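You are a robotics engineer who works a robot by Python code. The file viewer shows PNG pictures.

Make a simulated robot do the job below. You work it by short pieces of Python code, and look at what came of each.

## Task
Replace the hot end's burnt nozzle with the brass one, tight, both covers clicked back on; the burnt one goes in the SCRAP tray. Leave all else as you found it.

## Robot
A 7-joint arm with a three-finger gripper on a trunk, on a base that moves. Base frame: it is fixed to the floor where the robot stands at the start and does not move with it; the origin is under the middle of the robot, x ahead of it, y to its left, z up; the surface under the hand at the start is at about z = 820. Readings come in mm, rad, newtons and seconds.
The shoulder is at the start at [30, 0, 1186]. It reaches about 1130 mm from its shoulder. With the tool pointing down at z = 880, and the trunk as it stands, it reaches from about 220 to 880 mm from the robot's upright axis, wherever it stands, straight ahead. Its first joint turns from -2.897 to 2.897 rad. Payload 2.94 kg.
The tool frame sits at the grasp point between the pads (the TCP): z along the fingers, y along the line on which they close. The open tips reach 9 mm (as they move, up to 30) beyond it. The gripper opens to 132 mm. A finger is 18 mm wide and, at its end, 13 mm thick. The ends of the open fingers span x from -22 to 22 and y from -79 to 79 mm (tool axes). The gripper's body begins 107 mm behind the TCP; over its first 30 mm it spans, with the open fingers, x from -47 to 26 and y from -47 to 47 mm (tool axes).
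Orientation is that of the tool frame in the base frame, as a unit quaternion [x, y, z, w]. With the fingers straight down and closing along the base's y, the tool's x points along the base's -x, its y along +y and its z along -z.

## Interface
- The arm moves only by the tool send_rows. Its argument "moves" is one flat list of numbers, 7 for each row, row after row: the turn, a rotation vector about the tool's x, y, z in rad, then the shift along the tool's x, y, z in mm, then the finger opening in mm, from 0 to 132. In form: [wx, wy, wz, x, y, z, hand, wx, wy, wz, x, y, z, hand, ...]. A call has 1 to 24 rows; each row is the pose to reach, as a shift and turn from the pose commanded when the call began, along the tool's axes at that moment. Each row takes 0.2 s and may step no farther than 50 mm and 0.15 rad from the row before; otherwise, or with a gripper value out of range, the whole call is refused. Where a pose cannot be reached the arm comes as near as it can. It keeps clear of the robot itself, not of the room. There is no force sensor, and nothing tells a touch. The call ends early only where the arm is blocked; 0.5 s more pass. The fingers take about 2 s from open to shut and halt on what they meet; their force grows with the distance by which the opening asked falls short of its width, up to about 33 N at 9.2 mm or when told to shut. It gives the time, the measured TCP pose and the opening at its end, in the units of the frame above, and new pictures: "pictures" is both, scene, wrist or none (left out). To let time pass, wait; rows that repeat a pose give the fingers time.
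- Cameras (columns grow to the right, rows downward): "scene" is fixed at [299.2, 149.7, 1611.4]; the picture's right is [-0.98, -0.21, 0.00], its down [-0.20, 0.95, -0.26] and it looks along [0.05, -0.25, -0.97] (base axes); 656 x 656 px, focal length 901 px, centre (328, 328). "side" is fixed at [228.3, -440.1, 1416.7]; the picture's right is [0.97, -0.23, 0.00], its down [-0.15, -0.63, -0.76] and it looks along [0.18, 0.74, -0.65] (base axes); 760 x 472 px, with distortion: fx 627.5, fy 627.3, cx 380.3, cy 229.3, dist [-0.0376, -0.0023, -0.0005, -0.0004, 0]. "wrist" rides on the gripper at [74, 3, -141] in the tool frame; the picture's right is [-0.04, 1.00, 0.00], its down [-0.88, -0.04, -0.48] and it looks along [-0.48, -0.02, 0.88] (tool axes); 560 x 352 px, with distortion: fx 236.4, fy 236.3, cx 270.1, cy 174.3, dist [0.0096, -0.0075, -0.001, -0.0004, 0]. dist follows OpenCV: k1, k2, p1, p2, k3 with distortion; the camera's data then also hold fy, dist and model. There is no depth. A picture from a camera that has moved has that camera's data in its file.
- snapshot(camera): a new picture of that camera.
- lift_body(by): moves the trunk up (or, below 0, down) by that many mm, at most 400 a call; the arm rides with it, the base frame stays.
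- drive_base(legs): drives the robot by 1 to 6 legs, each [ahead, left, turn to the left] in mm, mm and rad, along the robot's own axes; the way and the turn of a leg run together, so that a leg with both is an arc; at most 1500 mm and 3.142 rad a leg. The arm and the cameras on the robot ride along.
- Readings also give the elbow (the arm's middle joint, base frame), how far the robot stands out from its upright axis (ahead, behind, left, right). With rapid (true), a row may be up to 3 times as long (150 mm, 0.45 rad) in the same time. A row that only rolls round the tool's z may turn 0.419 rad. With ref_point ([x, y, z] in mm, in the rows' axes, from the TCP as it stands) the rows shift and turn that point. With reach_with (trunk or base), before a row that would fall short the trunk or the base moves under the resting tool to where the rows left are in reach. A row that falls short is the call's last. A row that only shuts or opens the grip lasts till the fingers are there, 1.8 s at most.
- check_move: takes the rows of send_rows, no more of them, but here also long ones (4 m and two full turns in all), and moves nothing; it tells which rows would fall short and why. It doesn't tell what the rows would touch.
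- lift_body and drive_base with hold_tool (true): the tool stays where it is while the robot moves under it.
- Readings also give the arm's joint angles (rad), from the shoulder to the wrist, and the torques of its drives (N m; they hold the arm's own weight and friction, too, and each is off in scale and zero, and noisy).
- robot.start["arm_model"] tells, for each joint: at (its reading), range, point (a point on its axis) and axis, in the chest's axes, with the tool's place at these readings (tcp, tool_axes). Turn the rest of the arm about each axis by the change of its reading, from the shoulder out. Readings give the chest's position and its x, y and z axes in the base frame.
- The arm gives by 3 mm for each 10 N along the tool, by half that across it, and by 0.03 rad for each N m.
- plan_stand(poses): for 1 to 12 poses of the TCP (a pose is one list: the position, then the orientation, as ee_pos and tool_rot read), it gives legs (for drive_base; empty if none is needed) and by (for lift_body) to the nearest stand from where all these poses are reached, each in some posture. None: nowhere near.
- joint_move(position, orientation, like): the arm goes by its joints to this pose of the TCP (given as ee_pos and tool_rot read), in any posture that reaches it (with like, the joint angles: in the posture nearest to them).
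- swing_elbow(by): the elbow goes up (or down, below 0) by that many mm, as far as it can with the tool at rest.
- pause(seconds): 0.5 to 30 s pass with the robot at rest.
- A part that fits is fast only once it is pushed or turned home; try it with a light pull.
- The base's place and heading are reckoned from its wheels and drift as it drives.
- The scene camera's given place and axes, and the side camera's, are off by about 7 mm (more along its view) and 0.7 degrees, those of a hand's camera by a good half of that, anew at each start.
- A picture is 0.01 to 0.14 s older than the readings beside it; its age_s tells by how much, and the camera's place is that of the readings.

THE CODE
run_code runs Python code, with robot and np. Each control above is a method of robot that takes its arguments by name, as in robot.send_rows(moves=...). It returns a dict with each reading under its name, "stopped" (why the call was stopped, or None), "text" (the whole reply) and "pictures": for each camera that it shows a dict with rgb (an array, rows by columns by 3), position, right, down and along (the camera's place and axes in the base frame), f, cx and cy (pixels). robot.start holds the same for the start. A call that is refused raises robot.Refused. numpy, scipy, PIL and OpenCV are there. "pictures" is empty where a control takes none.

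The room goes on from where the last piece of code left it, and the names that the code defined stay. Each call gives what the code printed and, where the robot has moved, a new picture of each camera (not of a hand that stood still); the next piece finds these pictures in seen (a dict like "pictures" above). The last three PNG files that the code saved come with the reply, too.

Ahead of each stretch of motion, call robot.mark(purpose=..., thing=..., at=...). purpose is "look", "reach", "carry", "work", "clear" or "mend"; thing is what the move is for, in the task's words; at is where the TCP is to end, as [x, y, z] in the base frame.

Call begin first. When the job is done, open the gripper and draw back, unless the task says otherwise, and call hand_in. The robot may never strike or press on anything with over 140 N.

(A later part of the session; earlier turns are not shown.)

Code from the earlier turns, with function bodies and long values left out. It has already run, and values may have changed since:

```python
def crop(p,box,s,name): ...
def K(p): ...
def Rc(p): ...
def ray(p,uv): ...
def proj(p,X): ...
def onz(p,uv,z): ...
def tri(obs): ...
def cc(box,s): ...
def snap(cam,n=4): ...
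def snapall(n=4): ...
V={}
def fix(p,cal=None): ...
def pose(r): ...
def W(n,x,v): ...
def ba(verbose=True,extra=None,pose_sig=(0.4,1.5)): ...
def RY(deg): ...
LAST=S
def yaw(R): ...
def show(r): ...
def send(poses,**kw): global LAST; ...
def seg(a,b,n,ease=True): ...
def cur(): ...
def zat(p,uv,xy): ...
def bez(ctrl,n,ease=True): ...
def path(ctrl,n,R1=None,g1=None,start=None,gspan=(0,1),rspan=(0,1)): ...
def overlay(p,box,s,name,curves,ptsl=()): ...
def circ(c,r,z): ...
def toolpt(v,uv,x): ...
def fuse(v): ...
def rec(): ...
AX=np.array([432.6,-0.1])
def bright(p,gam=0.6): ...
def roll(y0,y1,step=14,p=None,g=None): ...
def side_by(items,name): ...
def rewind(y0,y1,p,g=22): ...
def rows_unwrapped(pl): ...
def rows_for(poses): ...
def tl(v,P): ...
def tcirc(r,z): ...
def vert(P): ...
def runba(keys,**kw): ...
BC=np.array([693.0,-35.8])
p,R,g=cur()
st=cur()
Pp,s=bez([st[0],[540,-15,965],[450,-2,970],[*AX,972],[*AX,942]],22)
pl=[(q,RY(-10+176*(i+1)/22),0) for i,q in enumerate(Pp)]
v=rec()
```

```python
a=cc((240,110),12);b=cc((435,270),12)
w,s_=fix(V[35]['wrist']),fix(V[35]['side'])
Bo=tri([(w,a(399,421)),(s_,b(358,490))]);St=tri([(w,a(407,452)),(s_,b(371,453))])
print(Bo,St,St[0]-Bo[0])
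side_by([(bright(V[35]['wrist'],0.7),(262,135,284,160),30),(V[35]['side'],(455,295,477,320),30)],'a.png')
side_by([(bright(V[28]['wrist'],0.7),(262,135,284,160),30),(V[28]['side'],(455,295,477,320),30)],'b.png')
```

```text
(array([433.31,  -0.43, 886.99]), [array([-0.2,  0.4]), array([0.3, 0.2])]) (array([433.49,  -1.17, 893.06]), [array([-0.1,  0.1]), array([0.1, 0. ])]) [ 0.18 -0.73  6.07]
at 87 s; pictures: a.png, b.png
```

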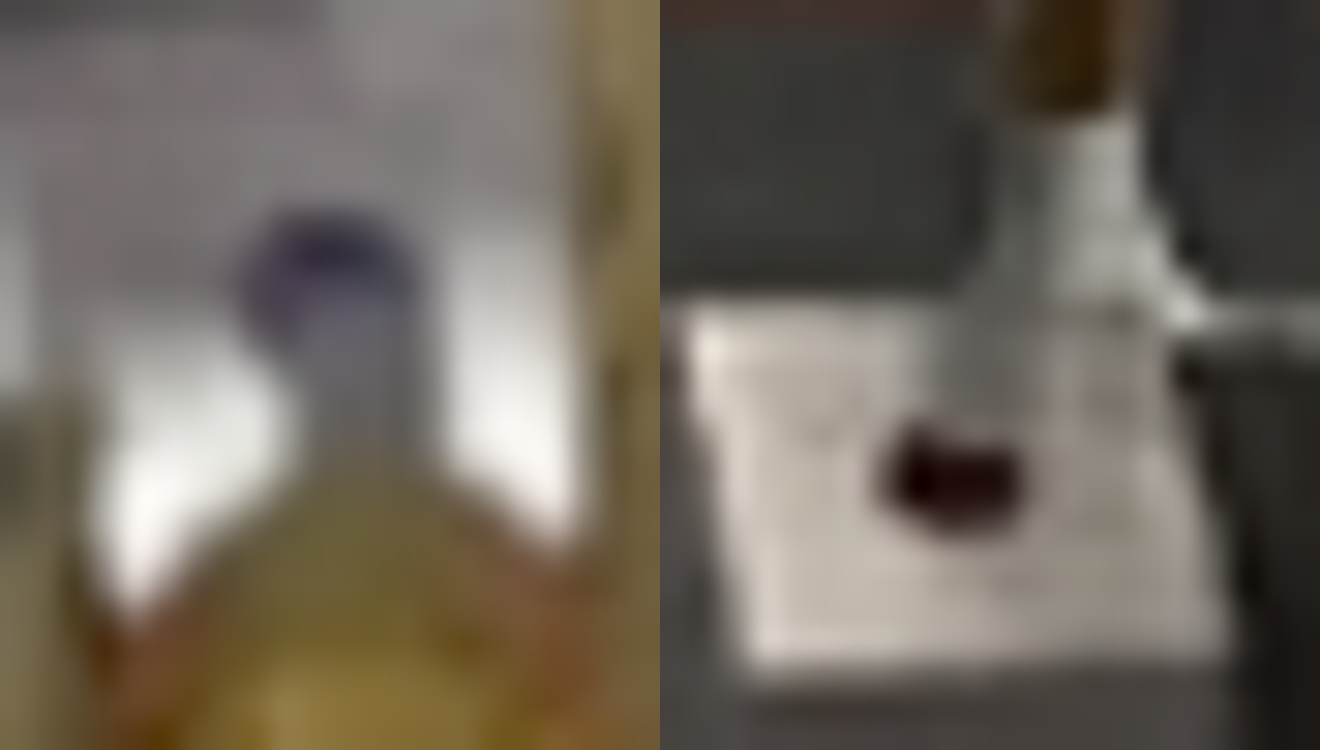

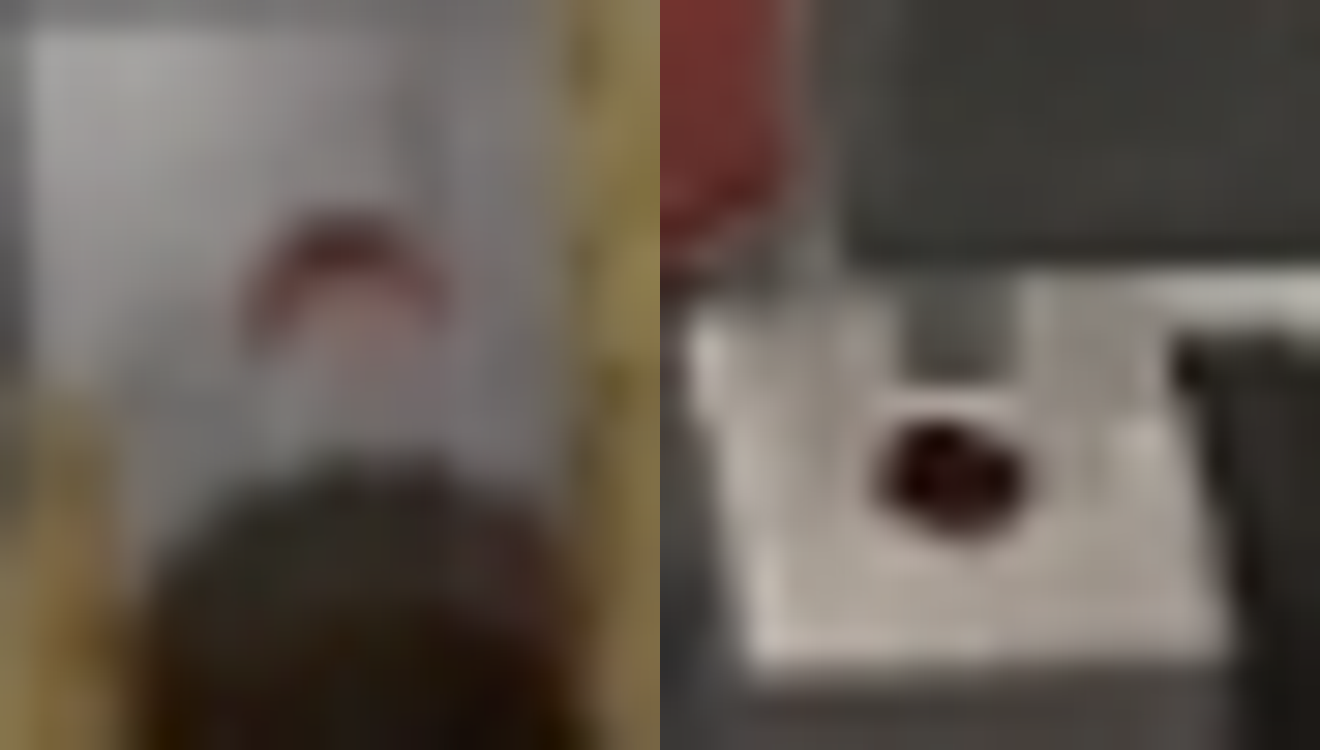

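```python
IX=AX+[-0.3,0.75]
send([(np.array([*IX,z]),RY(166),0) for z in (939.5,937,934.5,932)])
v=rec()
side_by([(bright(V[v]['wrist'],0.7),(255,135,290,175),18),(V[v]['side'],(448,285,483,325),18)],'a.png')
```

```text
t 87.7 pos [433.2   1.8 930.2] yaw 166.0 zax [   -2.     2. -1000.] open 12.3 err [ 0.9   1.15 -1.8 ] stop None q [0.002, 0.009, 0.71, 1.969, 0.007, 0.456, -2.906] tq [1.34, -18.08, -16.86, -9.32, -0.03, 0.16, 0.24]
view 36 fused [432.91   0.12 930.81] cmd [432.3    0.65 932.  ]
at 88 s; pictures: scene, wrist, side, a.png
```

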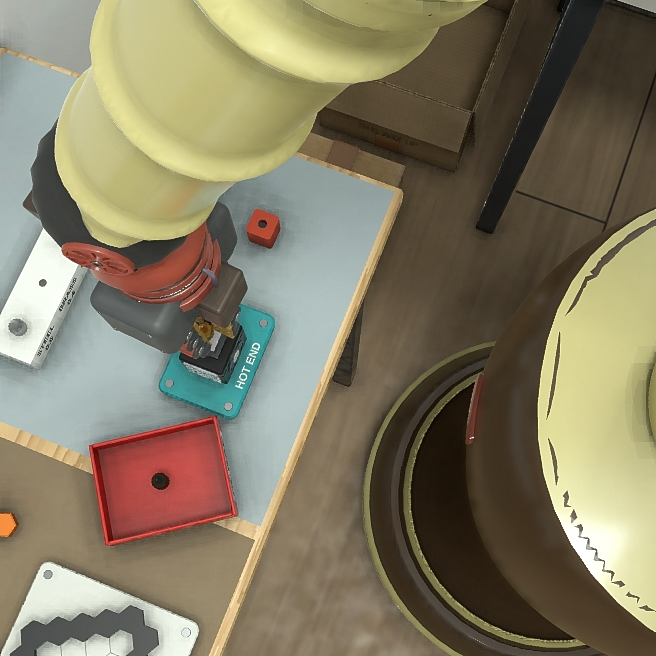

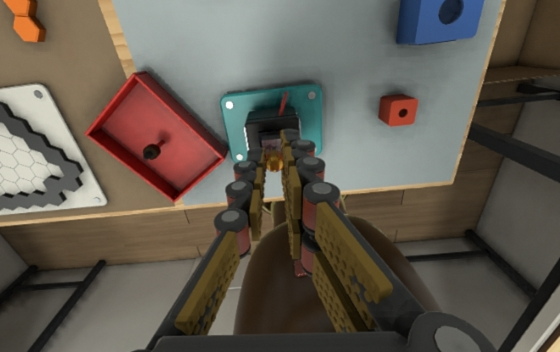

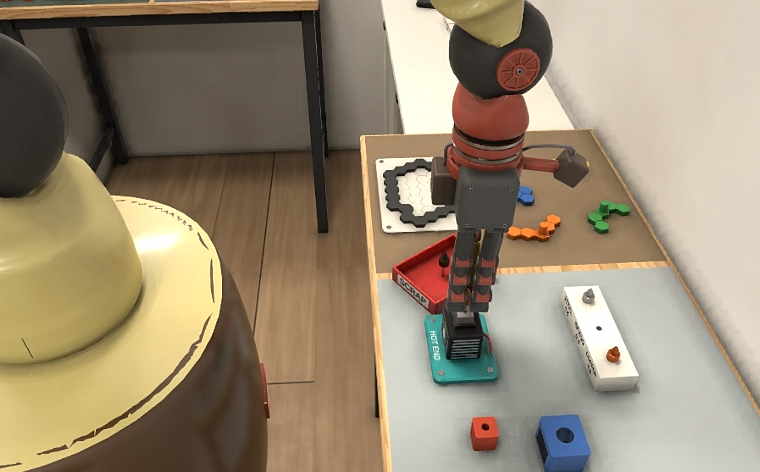

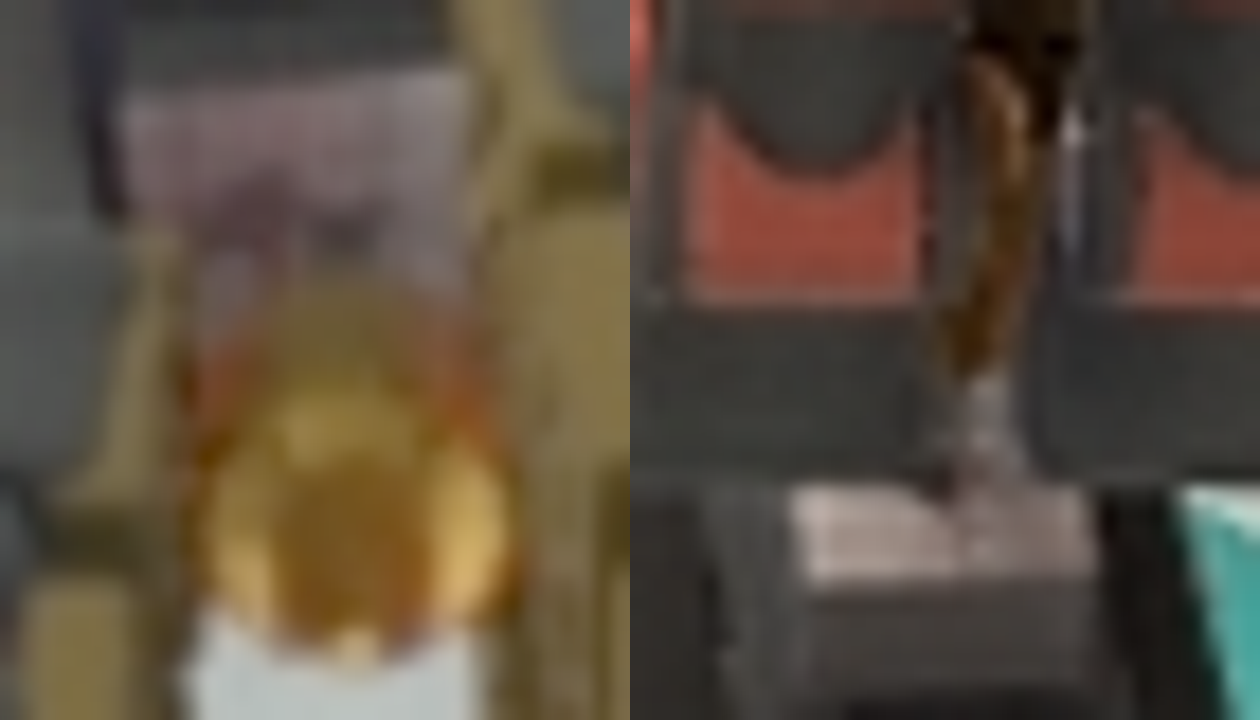

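```python
robot.mark(purpose='work',thing='brass nozzle',at=[*IX,917.8])
IX=AX+[-0.1,0.4]
send([(np.array([*IX,z]),RY(166),0) for z in (927,922.5,919.5,917.8)])
v=rec()
send(roll(166,-10))
v=rec()
side_by([(bright(V[k]['wrist'],0.7),(245,115,305,180),10) for k in (13,v)],'a.png')
crop(V[v]['side'],(420,240,520,380),7,'b.png')
```

```text
t 88.7 pos [433.1   1.6 919.5] yaw 166.0 zax [    0.     2. -1000.] open 12.3 err [0.6 1.3 1.7] stop None q [0.003, 0.028, 0.724, 1.958, 0.009, 0.429, -2.909] tq [0.34, -16.04, -15.73, -8.79, -0.08, -0.22, 0.18]
view 37 fused [433.32   0.69 919.25] cmd [432.5   0.3 917.8]
t 91.7 pos [433.3   0.3 919.2] yaw -10.0 zax [   -2.    -2. -1000.] open 12.3 err [ 0.8 -0.   1.4] stop None q [0.002, 0.033, 0.721, 1.958, -0.003, 0.429, 0.176] tq [-0.47, -17.51, -16.15, -8.33, -0.08, 0.13, 0.23]
view 38 fused [432.64  -0.68 919.14] cmd [432.5   0.3 917.8]
at 92 s; pictures: scene, wrist, side, a.png, b.png
```

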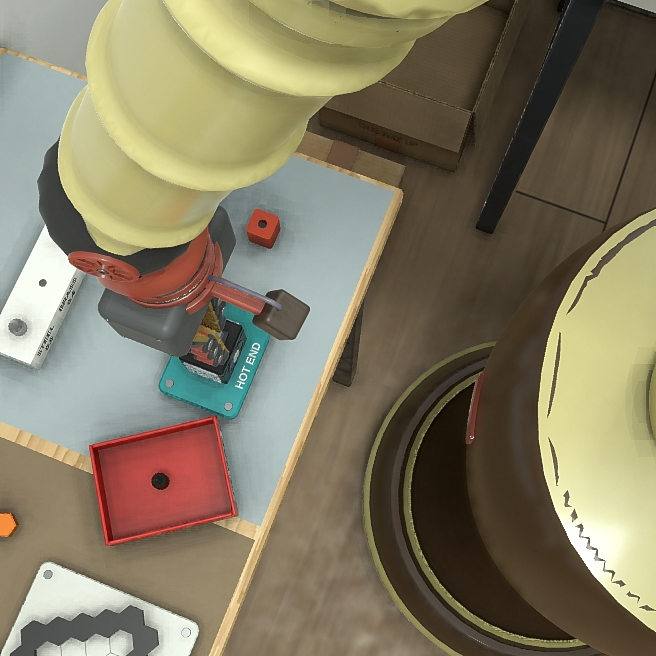

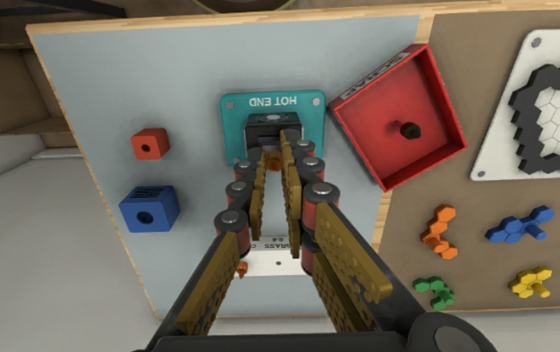

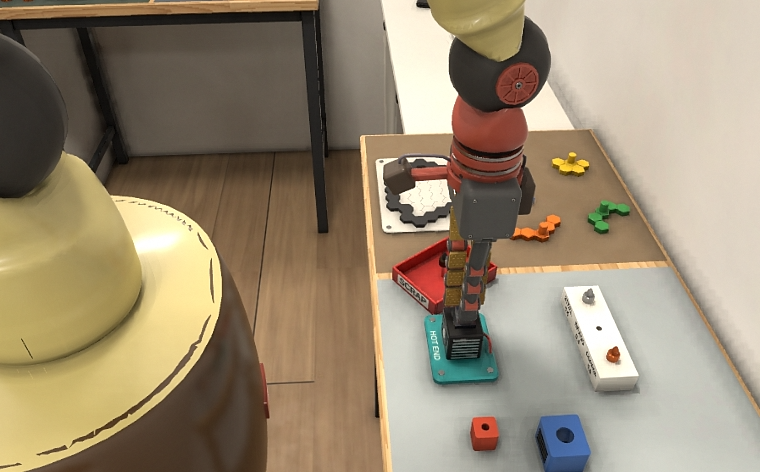

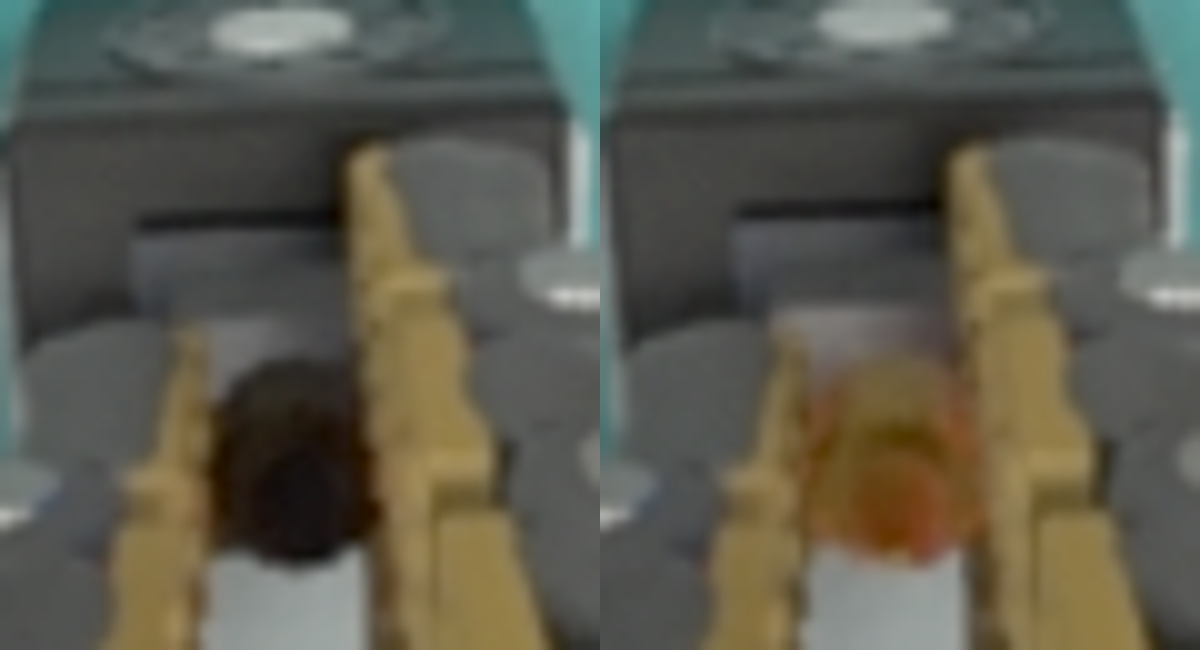

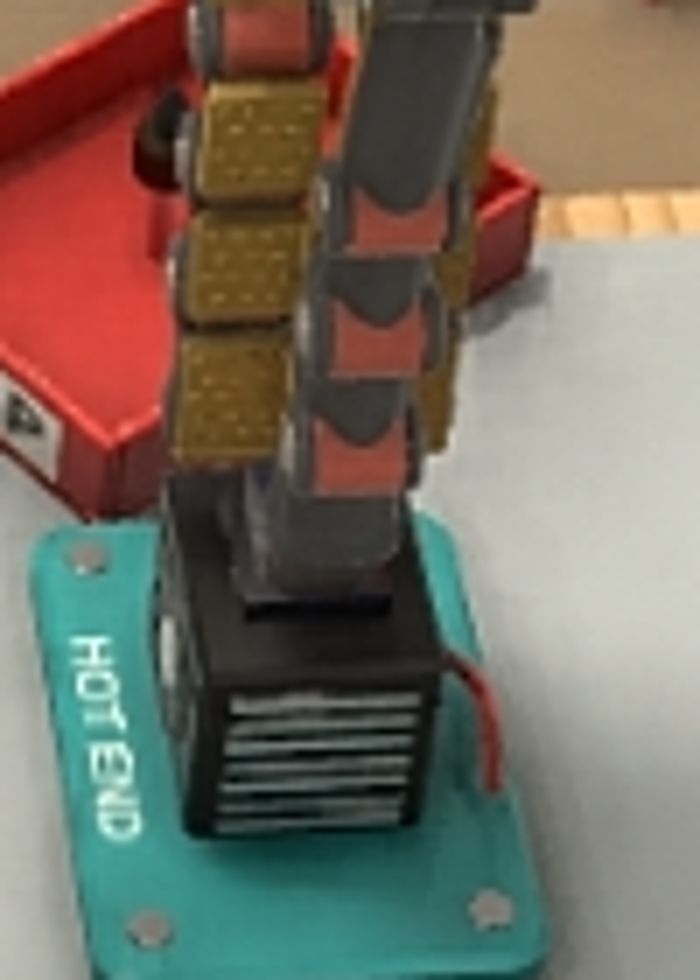

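```python
p=np.array([*IX,917.0])
send([(p,RY(-15),0)]+roll(-15,-165,p=p))
v=rec()
send([(p+[0,0,dz],RY(-165),0) for dz in (3,5.5)])
v=rec()
```

```text
t 94.4 pos [433.8   1.7 916.8] yaw -165.1 zax [   -6.     3. -1000.] open 12.1 err [ 1.3  1.4 -0.2] stop None q [0.003, 0.037, 0.719, 1.957, 0.012, 0.431, 2.866] tq [0.27, -16.22, -15.37, -9.73, -0.26, -0.17, 0.17]
view 39 fused [433.36   0.21 918.02] cmd [432.5   0.3 917. ]
t 95.1 pos [433.8   1.7 916.8] yaw -165.1 zax [   -6.     3. -1000.] open 12.1 err [ 1.3  1.4 -5.7] stop None q [0.003, 0.031, 0.719, 1.962, 0.012, 0.431, 2.866] tq [1.35, -23.0, -21.89, -10.09, -0.41, 0.61, 0.25]
view 40 fused [433.35   0.26 918.03] cmd [432.5   0.3 922.5]
at 95 s; pictures: scene, wrist, side
```

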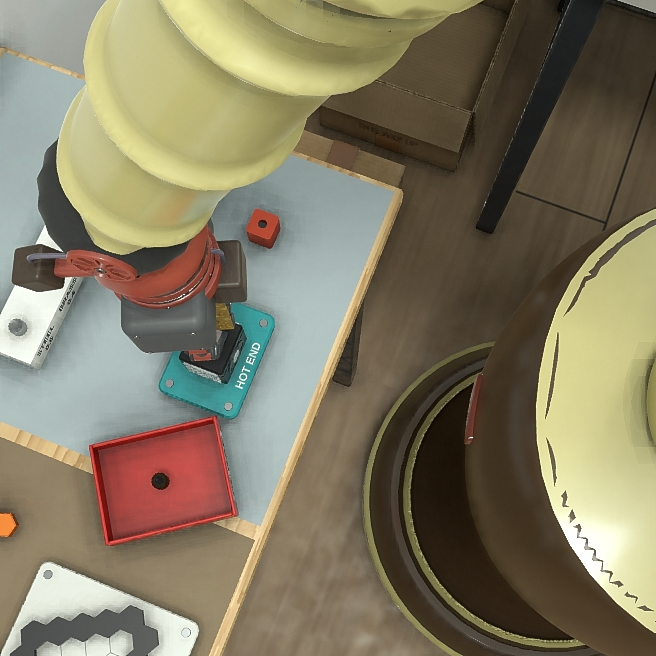

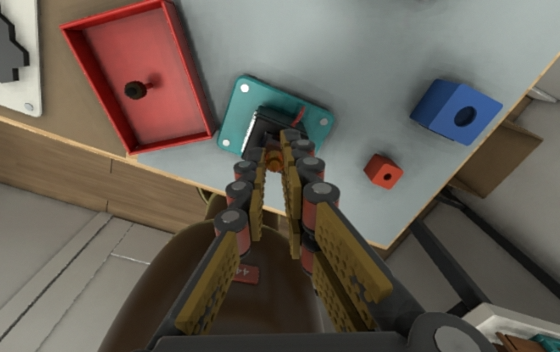

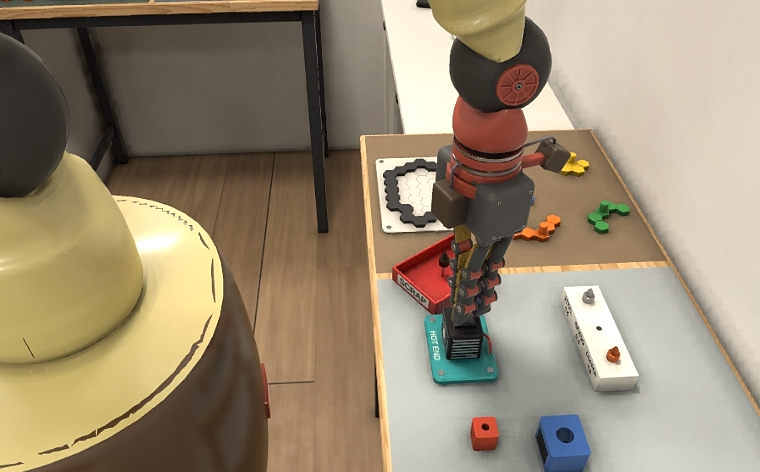

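```python
p=np.array([*AX,918.6])
send(rewind(-165,166,p))
v=rec()
p2=p+[0,0,-1]
send([(p2,RY(161),0)]+roll(161,-165,step=15,p=p2))
v=rec()
side_by([(bright(V[k]['wrist'],0.7),(245,115,305,180),10) for k in (12,v)],'a.png')
```

```text
t 101.0 pos [432.    0.8 916.3] yaw 166.0 zax [    1.     8. -1000.] open 12.4 err [-0.6  0.9 -2.3] stop None q [0.007, 0.026, 0.733, 1.955, 0.017, 0.424, -2.923] tq [2.41, -18.31, -17.39, -8.68, -0.42, 0.27, 0.29]
view 41 fused [431.95  -0.26 917.03] cmd [432.6  -0.1 918.6]
t 106.0 pos [432.8   1.8 915.6] yaw -165.1 zax [   -3.     6. -1000.] open 12.1 err [ 0.2  1.9 -2. ] stop None q [0.003, 0.038, 0.717, 1.962, 0.012, 0.422, 2.864] tq [1.79, -18.1, -17.46, -9.63, -0.33, 0.14, 0.27]
view 42 fused [432.78   0.03 916.36] cmd [432.6  -0.1 917.6]
at 106 s; pictures: scene, wrist, side, a.png
```

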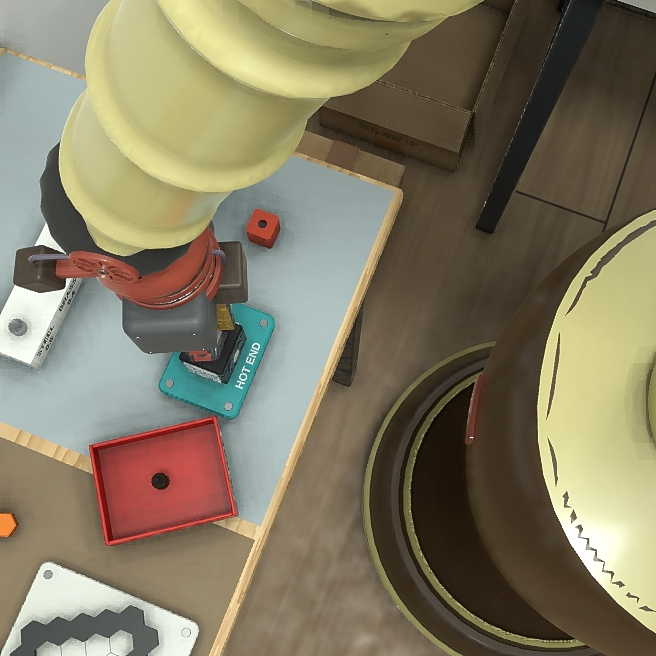

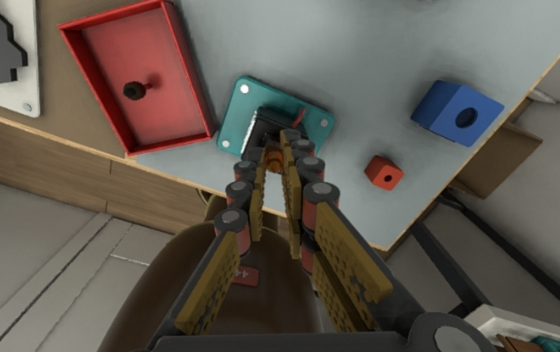

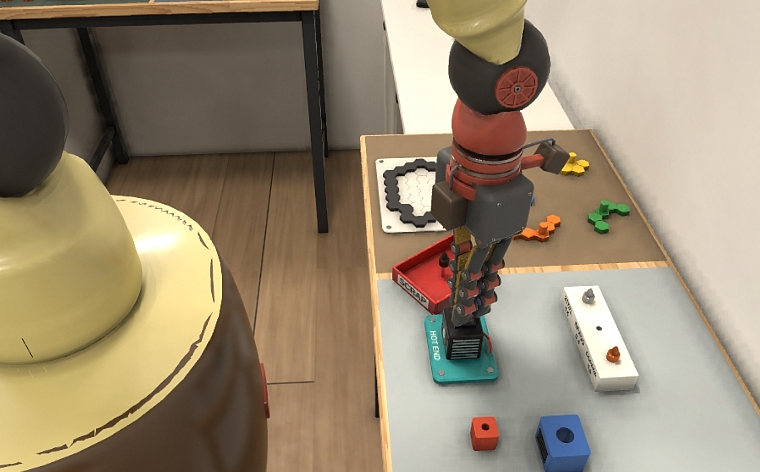

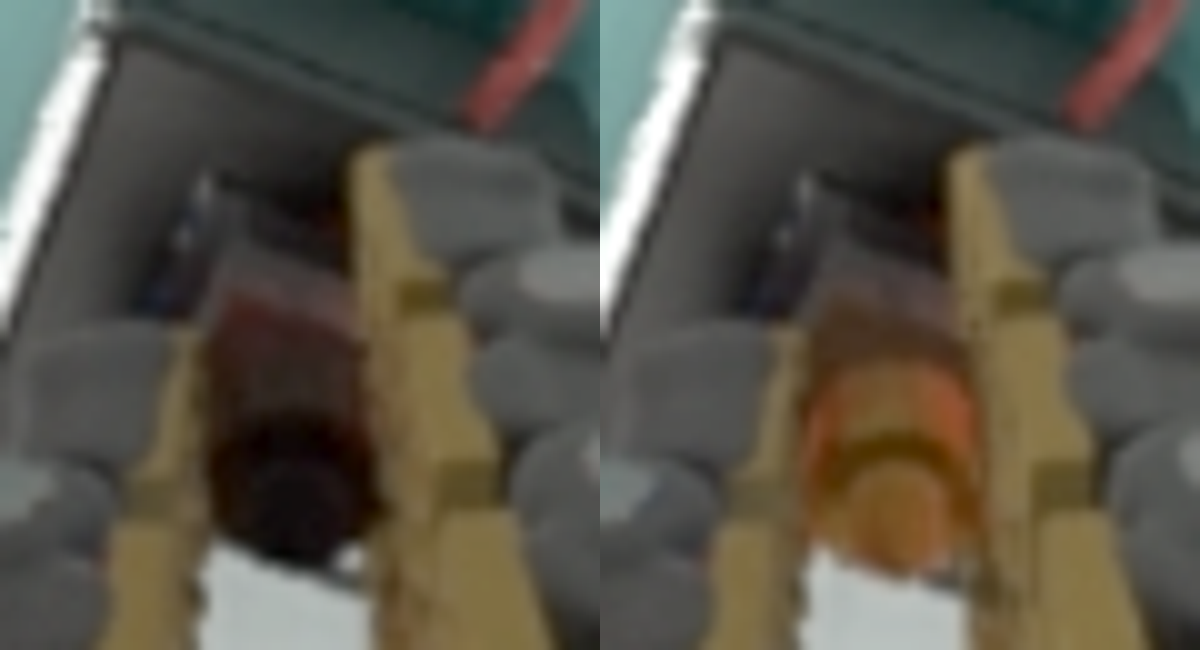

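```python
p=np.array([*AX,917.9])
send(rewind(-165,166,p))
v=rec()
p2=p+[0,0,-0.8]
send([(p2,RY(161),0)]+roll(161,-165,step=15,p=p2))
v=rec()
side_by([(bright(V[k]['wrist'],0.7),(245,115,305,180),10) for k in (12,v)],'a.png')
```

```text
t 111.8 pos [434.5   0.3 916.3] yaw 166.1 zax [   -4.     2. -1000.] open 12.3 err [ 1.9  0.4 -1.6] stop None q [0.003, 0.033, 0.728, 1.953, 0.009, 0.429, -2.913] tq [1.95, -17.3, -16.84, -8.83, -0.55, 0.53, 0.26]
view 43 fused [433.74  -0.56 916.68] cmd [432.6  -0.1 917.9]
t 117.0 pos [433.6  -0.2 915.4] yaw -165.2 zax [   -0.     2. -1000.] open 12.3 err [ 1.  -0.1 -1.7] stop None q [0.002, 0.037, 0.719, 1.965, 0.007, 0.415, 2.875] tq [1.72, -18.72, -17.35, -8.03, -0.26, 0.57, 0.29]
view 44 fused [433.    -0.28 915.91] cmd [432.6  -0.1 917.1]
at 117 s; pictures: scene, wrist, side, a.png
```

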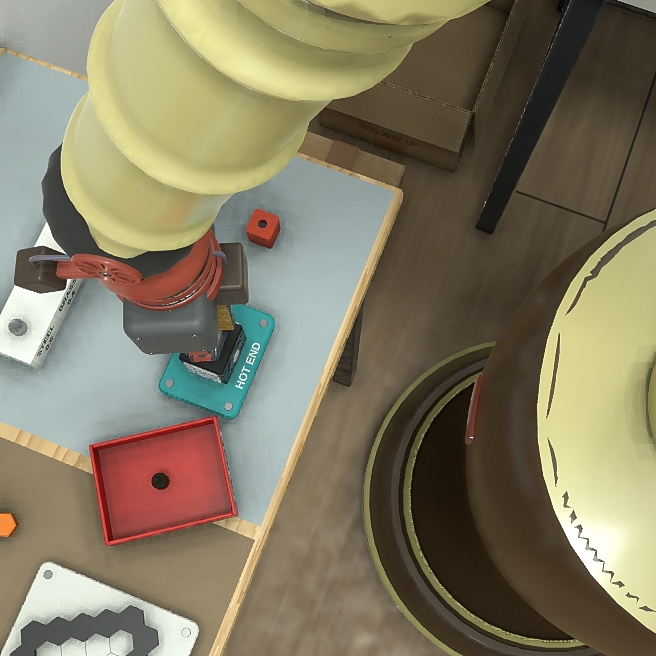

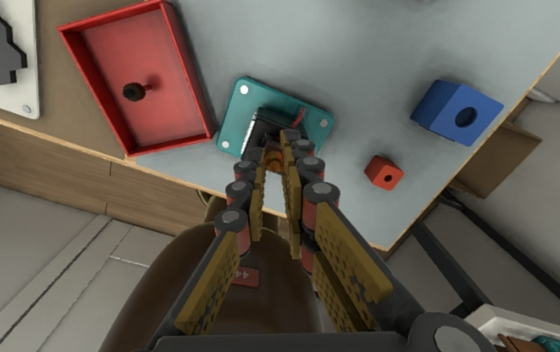

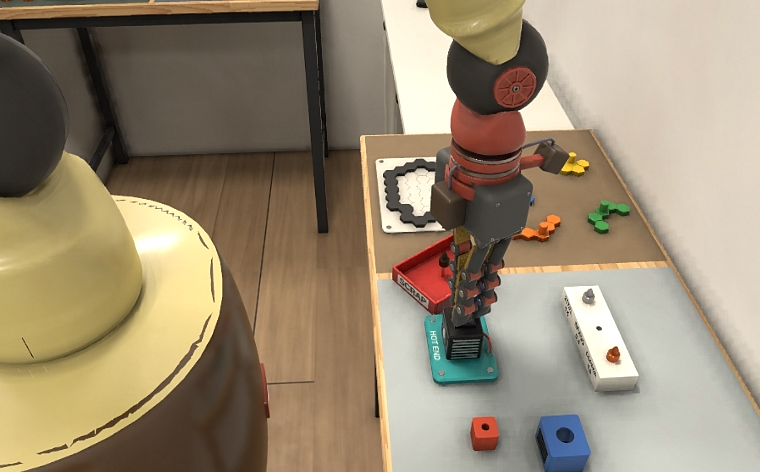

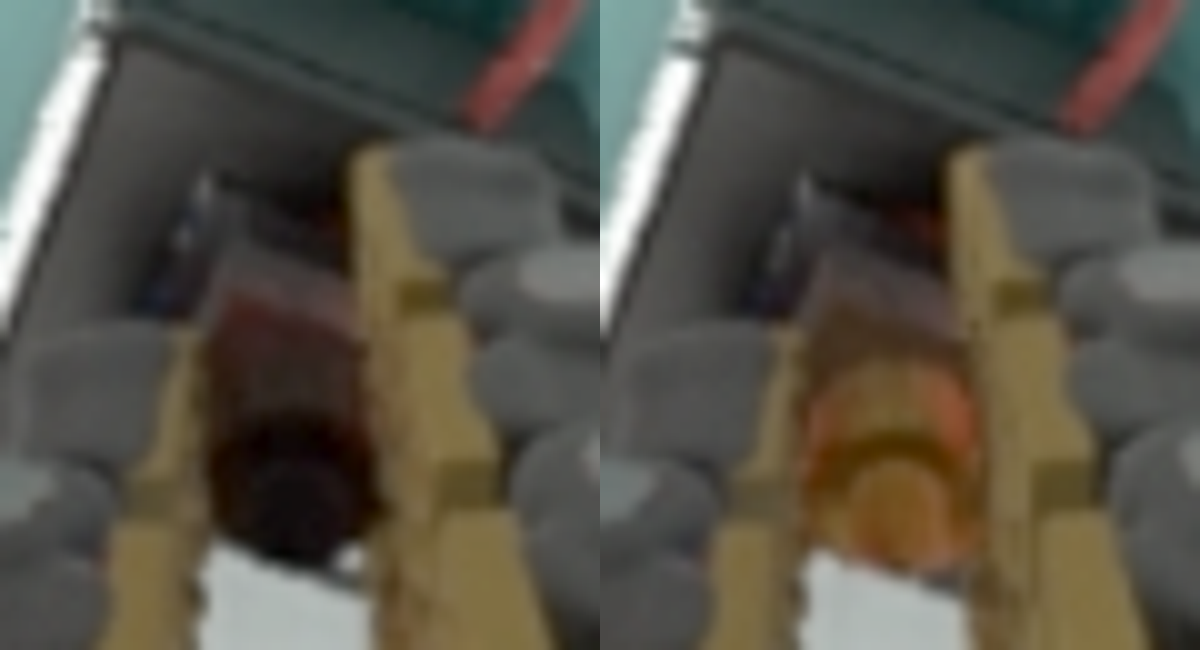

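```python
p=np.array([*AX,917.6])
send(rewind(-165,166,p))
v=rec()
y=166; TQ=[]
for y1 in (116,76,36):
    send(roll(y,y1,step=11,p=p)); y=y1; v=rec(); TQ.append(LAST['joint torques'][6])
    if abs(TQ[-1]-0.25)>0.25 or LAST['stopped']: break
print(y,TQ)
crop(bright(V[v]['wrist'],0.7),(235,110,315,190),10,'a.png')
```

```text
t 122.6 pos [433.8   0.9 916.8] yaw 166.1 zax [   -6.    -1. -1000.] open 12.3 err [ 1.2  1.  -0.8] stop None q [0.002, 0.033, 0.726, 1.955, 0.003, 0.428, -2.904] tq [1.98, -17.78, -16.47, -8.12, -0.44, 0.25, 0.3]
view 45 fused [433.05   0.01 916.31] cmd [432.6  -0.1 917.6]
t 124.1 pos [434.1   0.4 916.7] yaw 115.8 zax [   -1.     3. -1000.] open 11.9 err [ 1.5  0.5 -0.9] stop None q [0.005, 0.033, 0.726, 1.957, 0.01, 0.424, -2.037] tq [1.7, -18.11, -16.22, -7.79, -0.34, 0.81, 0.32]
view 46 fused [433.65  -0.54 916.94] cmd [432.6  -0.1 917.6]
t 125.3 pos [433.1   0.1 916.3] yaw 75.9 zax [    0.     0. -1000.] open 11.9 err [ 0.5  0.2 -1.3] stop None q [0.002, 0.03, 0.726, 1.962, -0.002, 0.417, -1.326] tq [0.32, -18.09, -15.85, -6.73, 0.1, 0.99, 0.33]
view 47 fused [433.29  -0.4  916.32] cmd [432.6  -0.1 917.6]
t 126.6 pos [433.1  -0.2 916.5] yaw 36.3 zax [    1.     4. -1000.] open 11.9 err [ 0.5 -0.1 -1.1] stop None q [0.003, 0.033, 0.723, 1.96, 0.009, 0.422, -0.644] tq [0.25, -17.9, -17.07, -8.71, 0.17, 0.4, 0.35]
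view 48 fused [433.01  -0.58 916.32] cmd [432.6  -0.1 917.6]
36 [0.32, 0.33, 0.35]
at 127 s; pictures: scene, wrist, side, a.png
```

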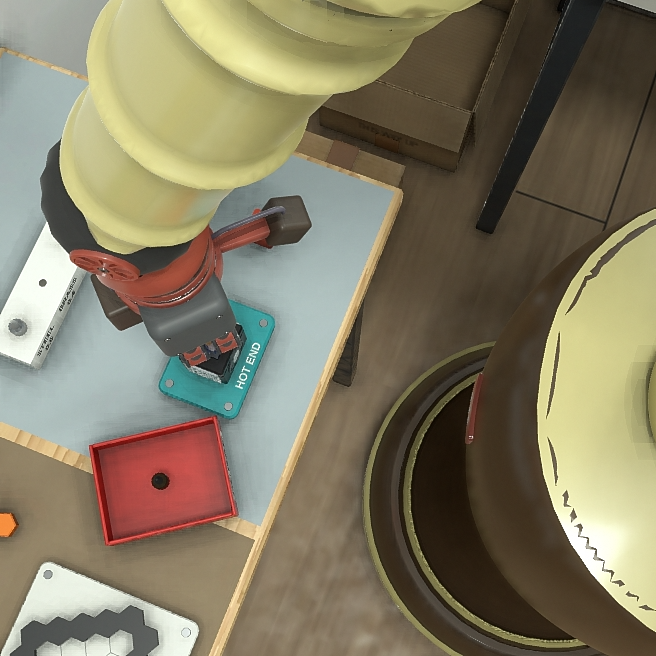

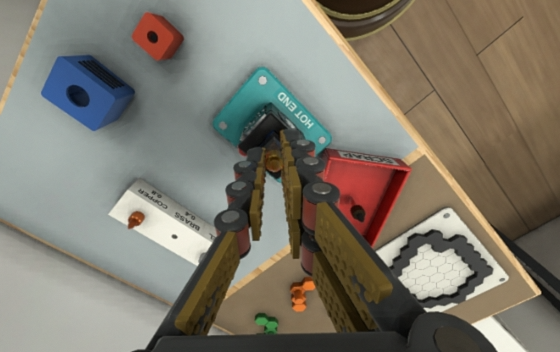

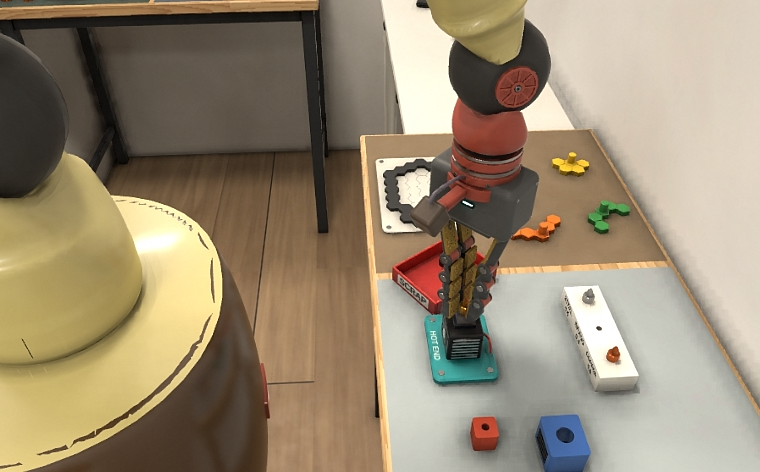

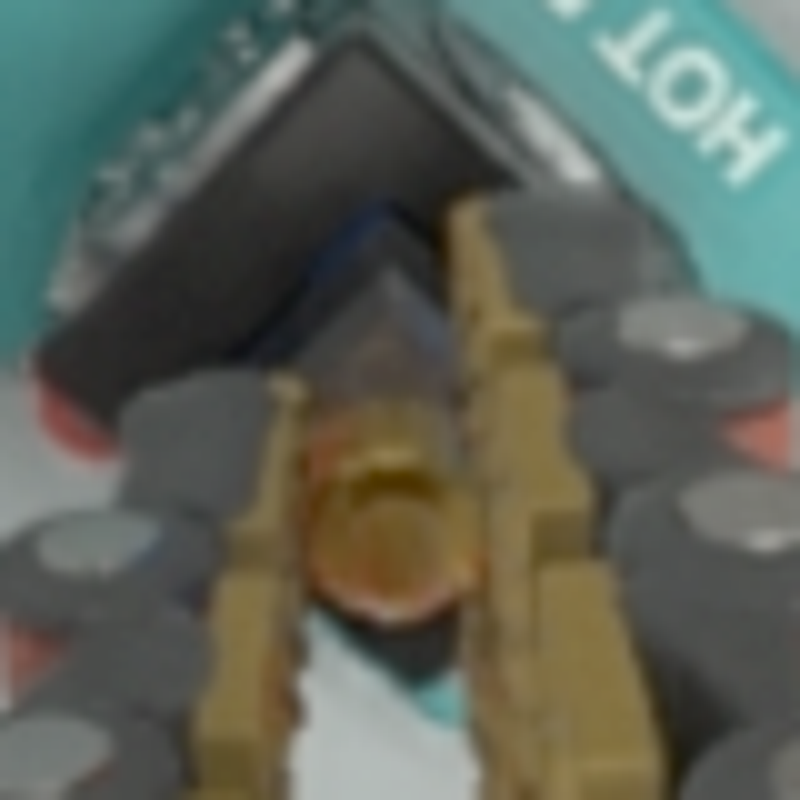

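```python
for y1 in (12,-10):
    send(roll(y,y1,step=8,p=p)); y=y1; v=rec(); TQ.append(LAST['joint torques'][6])
    if abs(TQ[-1]-0.25)>0.4 or LAST['stopped']: break
print(y,TQ)
side_by([(bright(V[k]['wrist'],0.7),(245,115,305,180),10) for k in (13,v)],'a.png')
```

```text
t 127.5 pos [432.8  -0.4 916.7] yaw 11.9 zax [   -5.     6. -1000.] open 11.9 err [ 0.2 -0.3 -0.9] stop None q [0.005, 0.037, 0.721, 1.958, 0.012, 0.428, -0.225] tq [-0.58, -18.51, -17.56, -9.21, 0.19, 0.31, 0.26]
view 49 fused [432.52  -0.8  916.64] cmd [432.6  -0.1 917.6]
t 128.4 pos [432.4  -0.8 916.5] yaw -10.0 zax [   -4.    -2. -1000.] open 11.9 err [-0.2 -0.7 -1.1] stop None q [0.003, 0.037, 0.719, 1.96, 0.002, 0.428, 0.168] tq [1.52, -17.91, -17.94, -9.25, -0.06, 0.16, 0.39]
view 50 fused [432.18  -1.11 916.6 ] cmd [432.6  -0.1 917.6]
-10 [0.32, 0.33, 0.35, 0.26, 0.39]
at 128 s; pictures: scene, wrist, side, a.png
```

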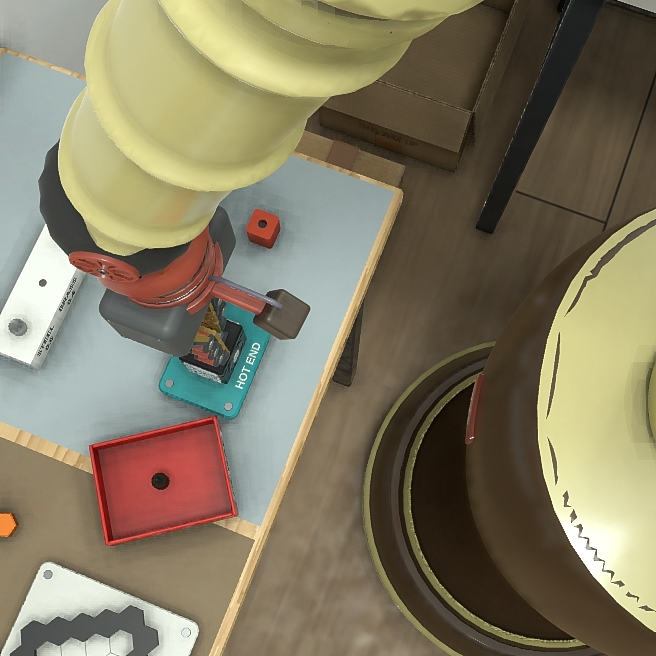

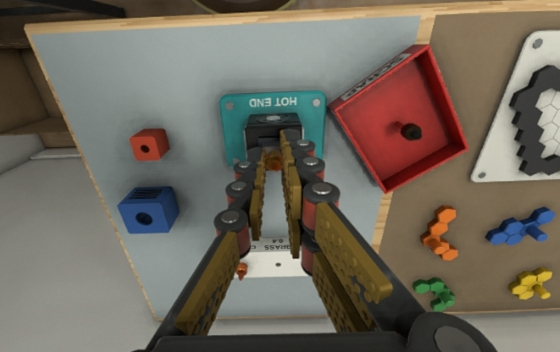

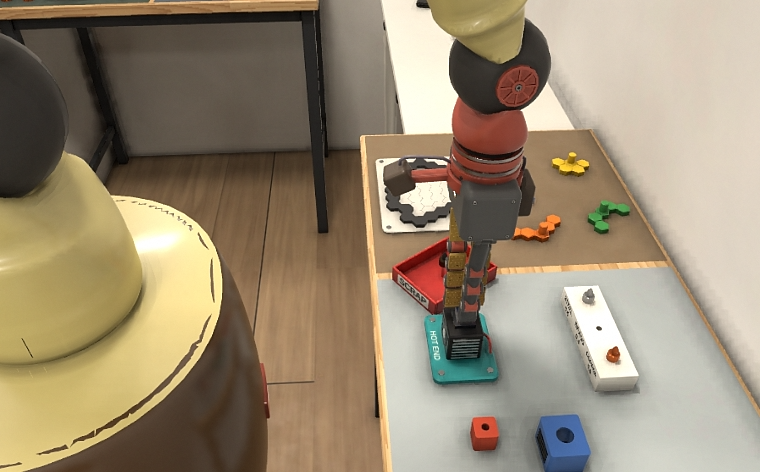

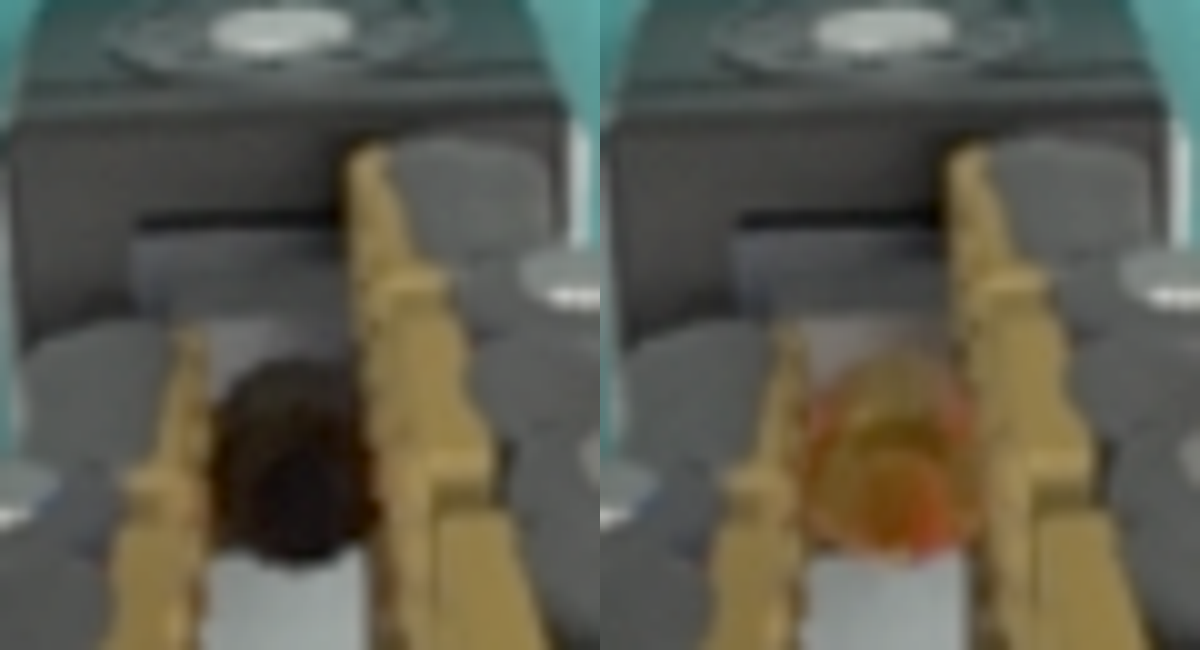

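```python
p3=np.array([*AX,921.3])
send([(p3,RY(-13),0)]+roll(-13,-55,step=10,p=p3)); v=rec()
send(roll(-55,-100,step=10,p=p3)); v=rec()
side_by([(bright(V[k]['wrist'],0.7),(250,125,300,180),9) for k in (50,v-1,v)],'a.png')
```

```text
t 130.3 pos [433.3  -0.4 918.5] yaw -54.9 zax [   -3.    -1. -1000.] open 11.9 err [ 0.7 -0.3 -2.8] stop None q [0.003, 0.052, 0.686, 1.986, 0.003, 0.417, 0.951] tq [1.38, -22.34, -19.1, -11.68, -0.04, -0.32, 0.32]
view 51 fused [433.07  -0.72 918.67] cmd [432.6  -0.1 921.3]
t 131.6 pos [432.4   0.7 919.1] yaw -100.0 zax [   -5.     6. -1000.] open 11.9 err [-0.2  0.8 -2.2] stop None q [0.005, 0.056, 0.682, 1.981, 0.014, 0.426, 1.726] tq [0.12, -19.82, -19.61, -11.44, -0.13, -1.03, 0.15]
view 52 fused [432.29  -0.15 919.69] cmd [432.6  -0.1 921.3]
at 132 s; pictures: scene, wrist, side, a.png
```

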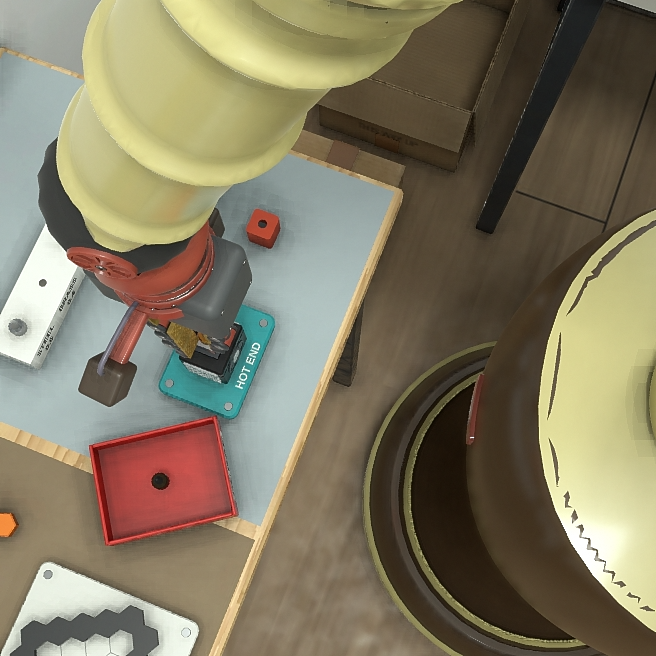

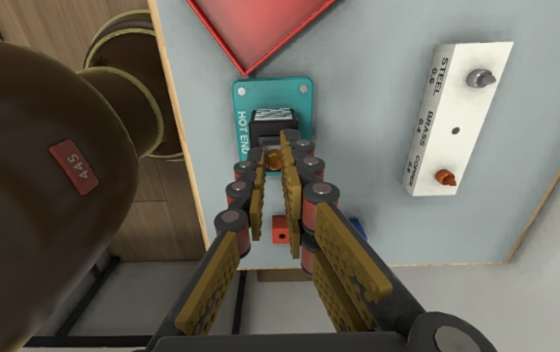

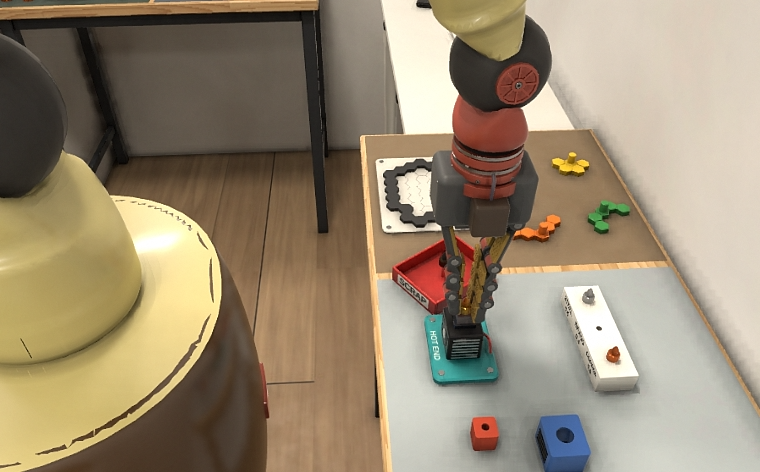

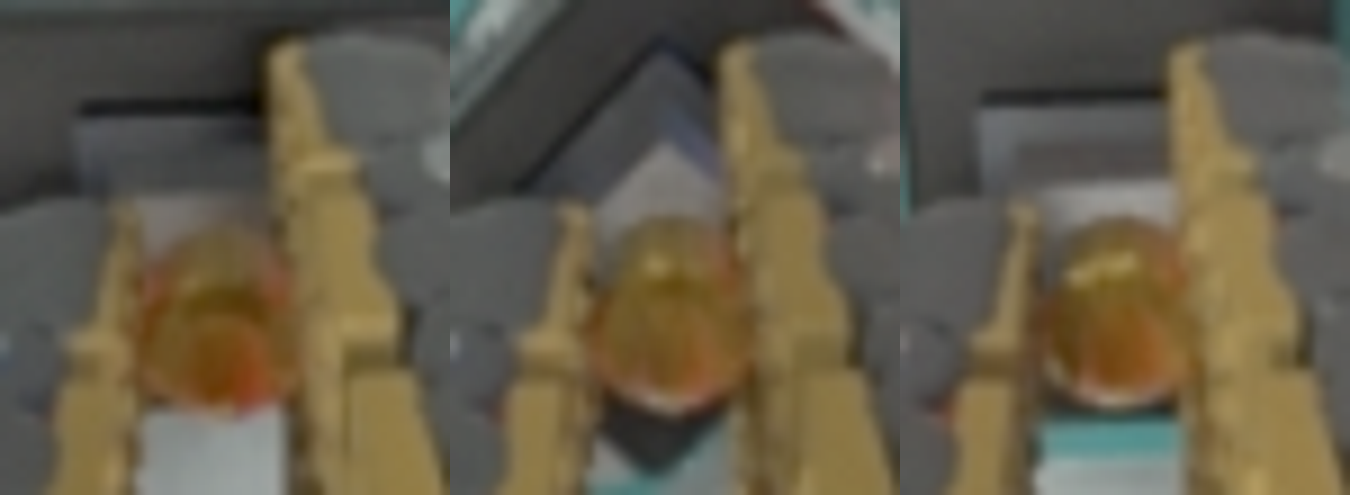

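```python
p,R,g=cur()
robot.mark(purpose='clear',thing='brass nozzle',at=[*AX,950])
send([(p,R,26),(p+[0,0,10],R,28),(p+[0,0,28],R,30)])
RG=np.array([417.8,-119.9])
robot.mark(purpose='reach',thing='red inner cover',at=[*RG,856])
Pp,s=bez([cur()[0],[428,-50,965],[*RG,955],[*RG,888]],12)
pl=[(q,RY(-100+90.1*(i+1)/12),30+8*(i+1)/12) for i,q in enumerate(Pp)]
pl+=[(np.array([*RG,z]),RY(-9.9),38) for z in (872,861,856)]
send(pl); v=rec()
side_by([(V[k]['wrist'],(470,135,560,225),7) for k in (9,v)],'a.png')
side_by([(V[k]['wrist'],(230,115,320,205),7) for k in (9,v)],'b.png')
side_by([(V[k]['scene'],(185,315,230,360),14) for k in (9,v)],'c.png')
```

```text
t 133.3 pos [433.2  -0.1 948. ] yaw -100.1 zax [   -1.     4. -1000.] open 29.9 err [ 0.6  0.  -1.3] stop None q [0.007, 0.003, 0.648, 2.004, 0.012, 0.485, 1.73] tq [1.09, -18.14, -16.7, -8.96, -0.06, 0.14, 0.23]
t 137.6 pos [ 417.9 -119.7  854.5] yaw -10.0 zax [   -2.     0. -1000.] open 38.2 err [ 0.1  0.2 -1.5] stop None q [0.302, 0.175, 0.763, 1.911, 0.002, 0.295, -0.131] tq [0.32, -19.7, -15.66, -6.69, -0.22, 0.11, 0.24]
view 53 fused [ 417.99 -120.09  854.64] cmd [ 417.8 -119.9  856. ]
at 138 s; pictures: scene, wrist, side, a.png, b.png, c.png
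```

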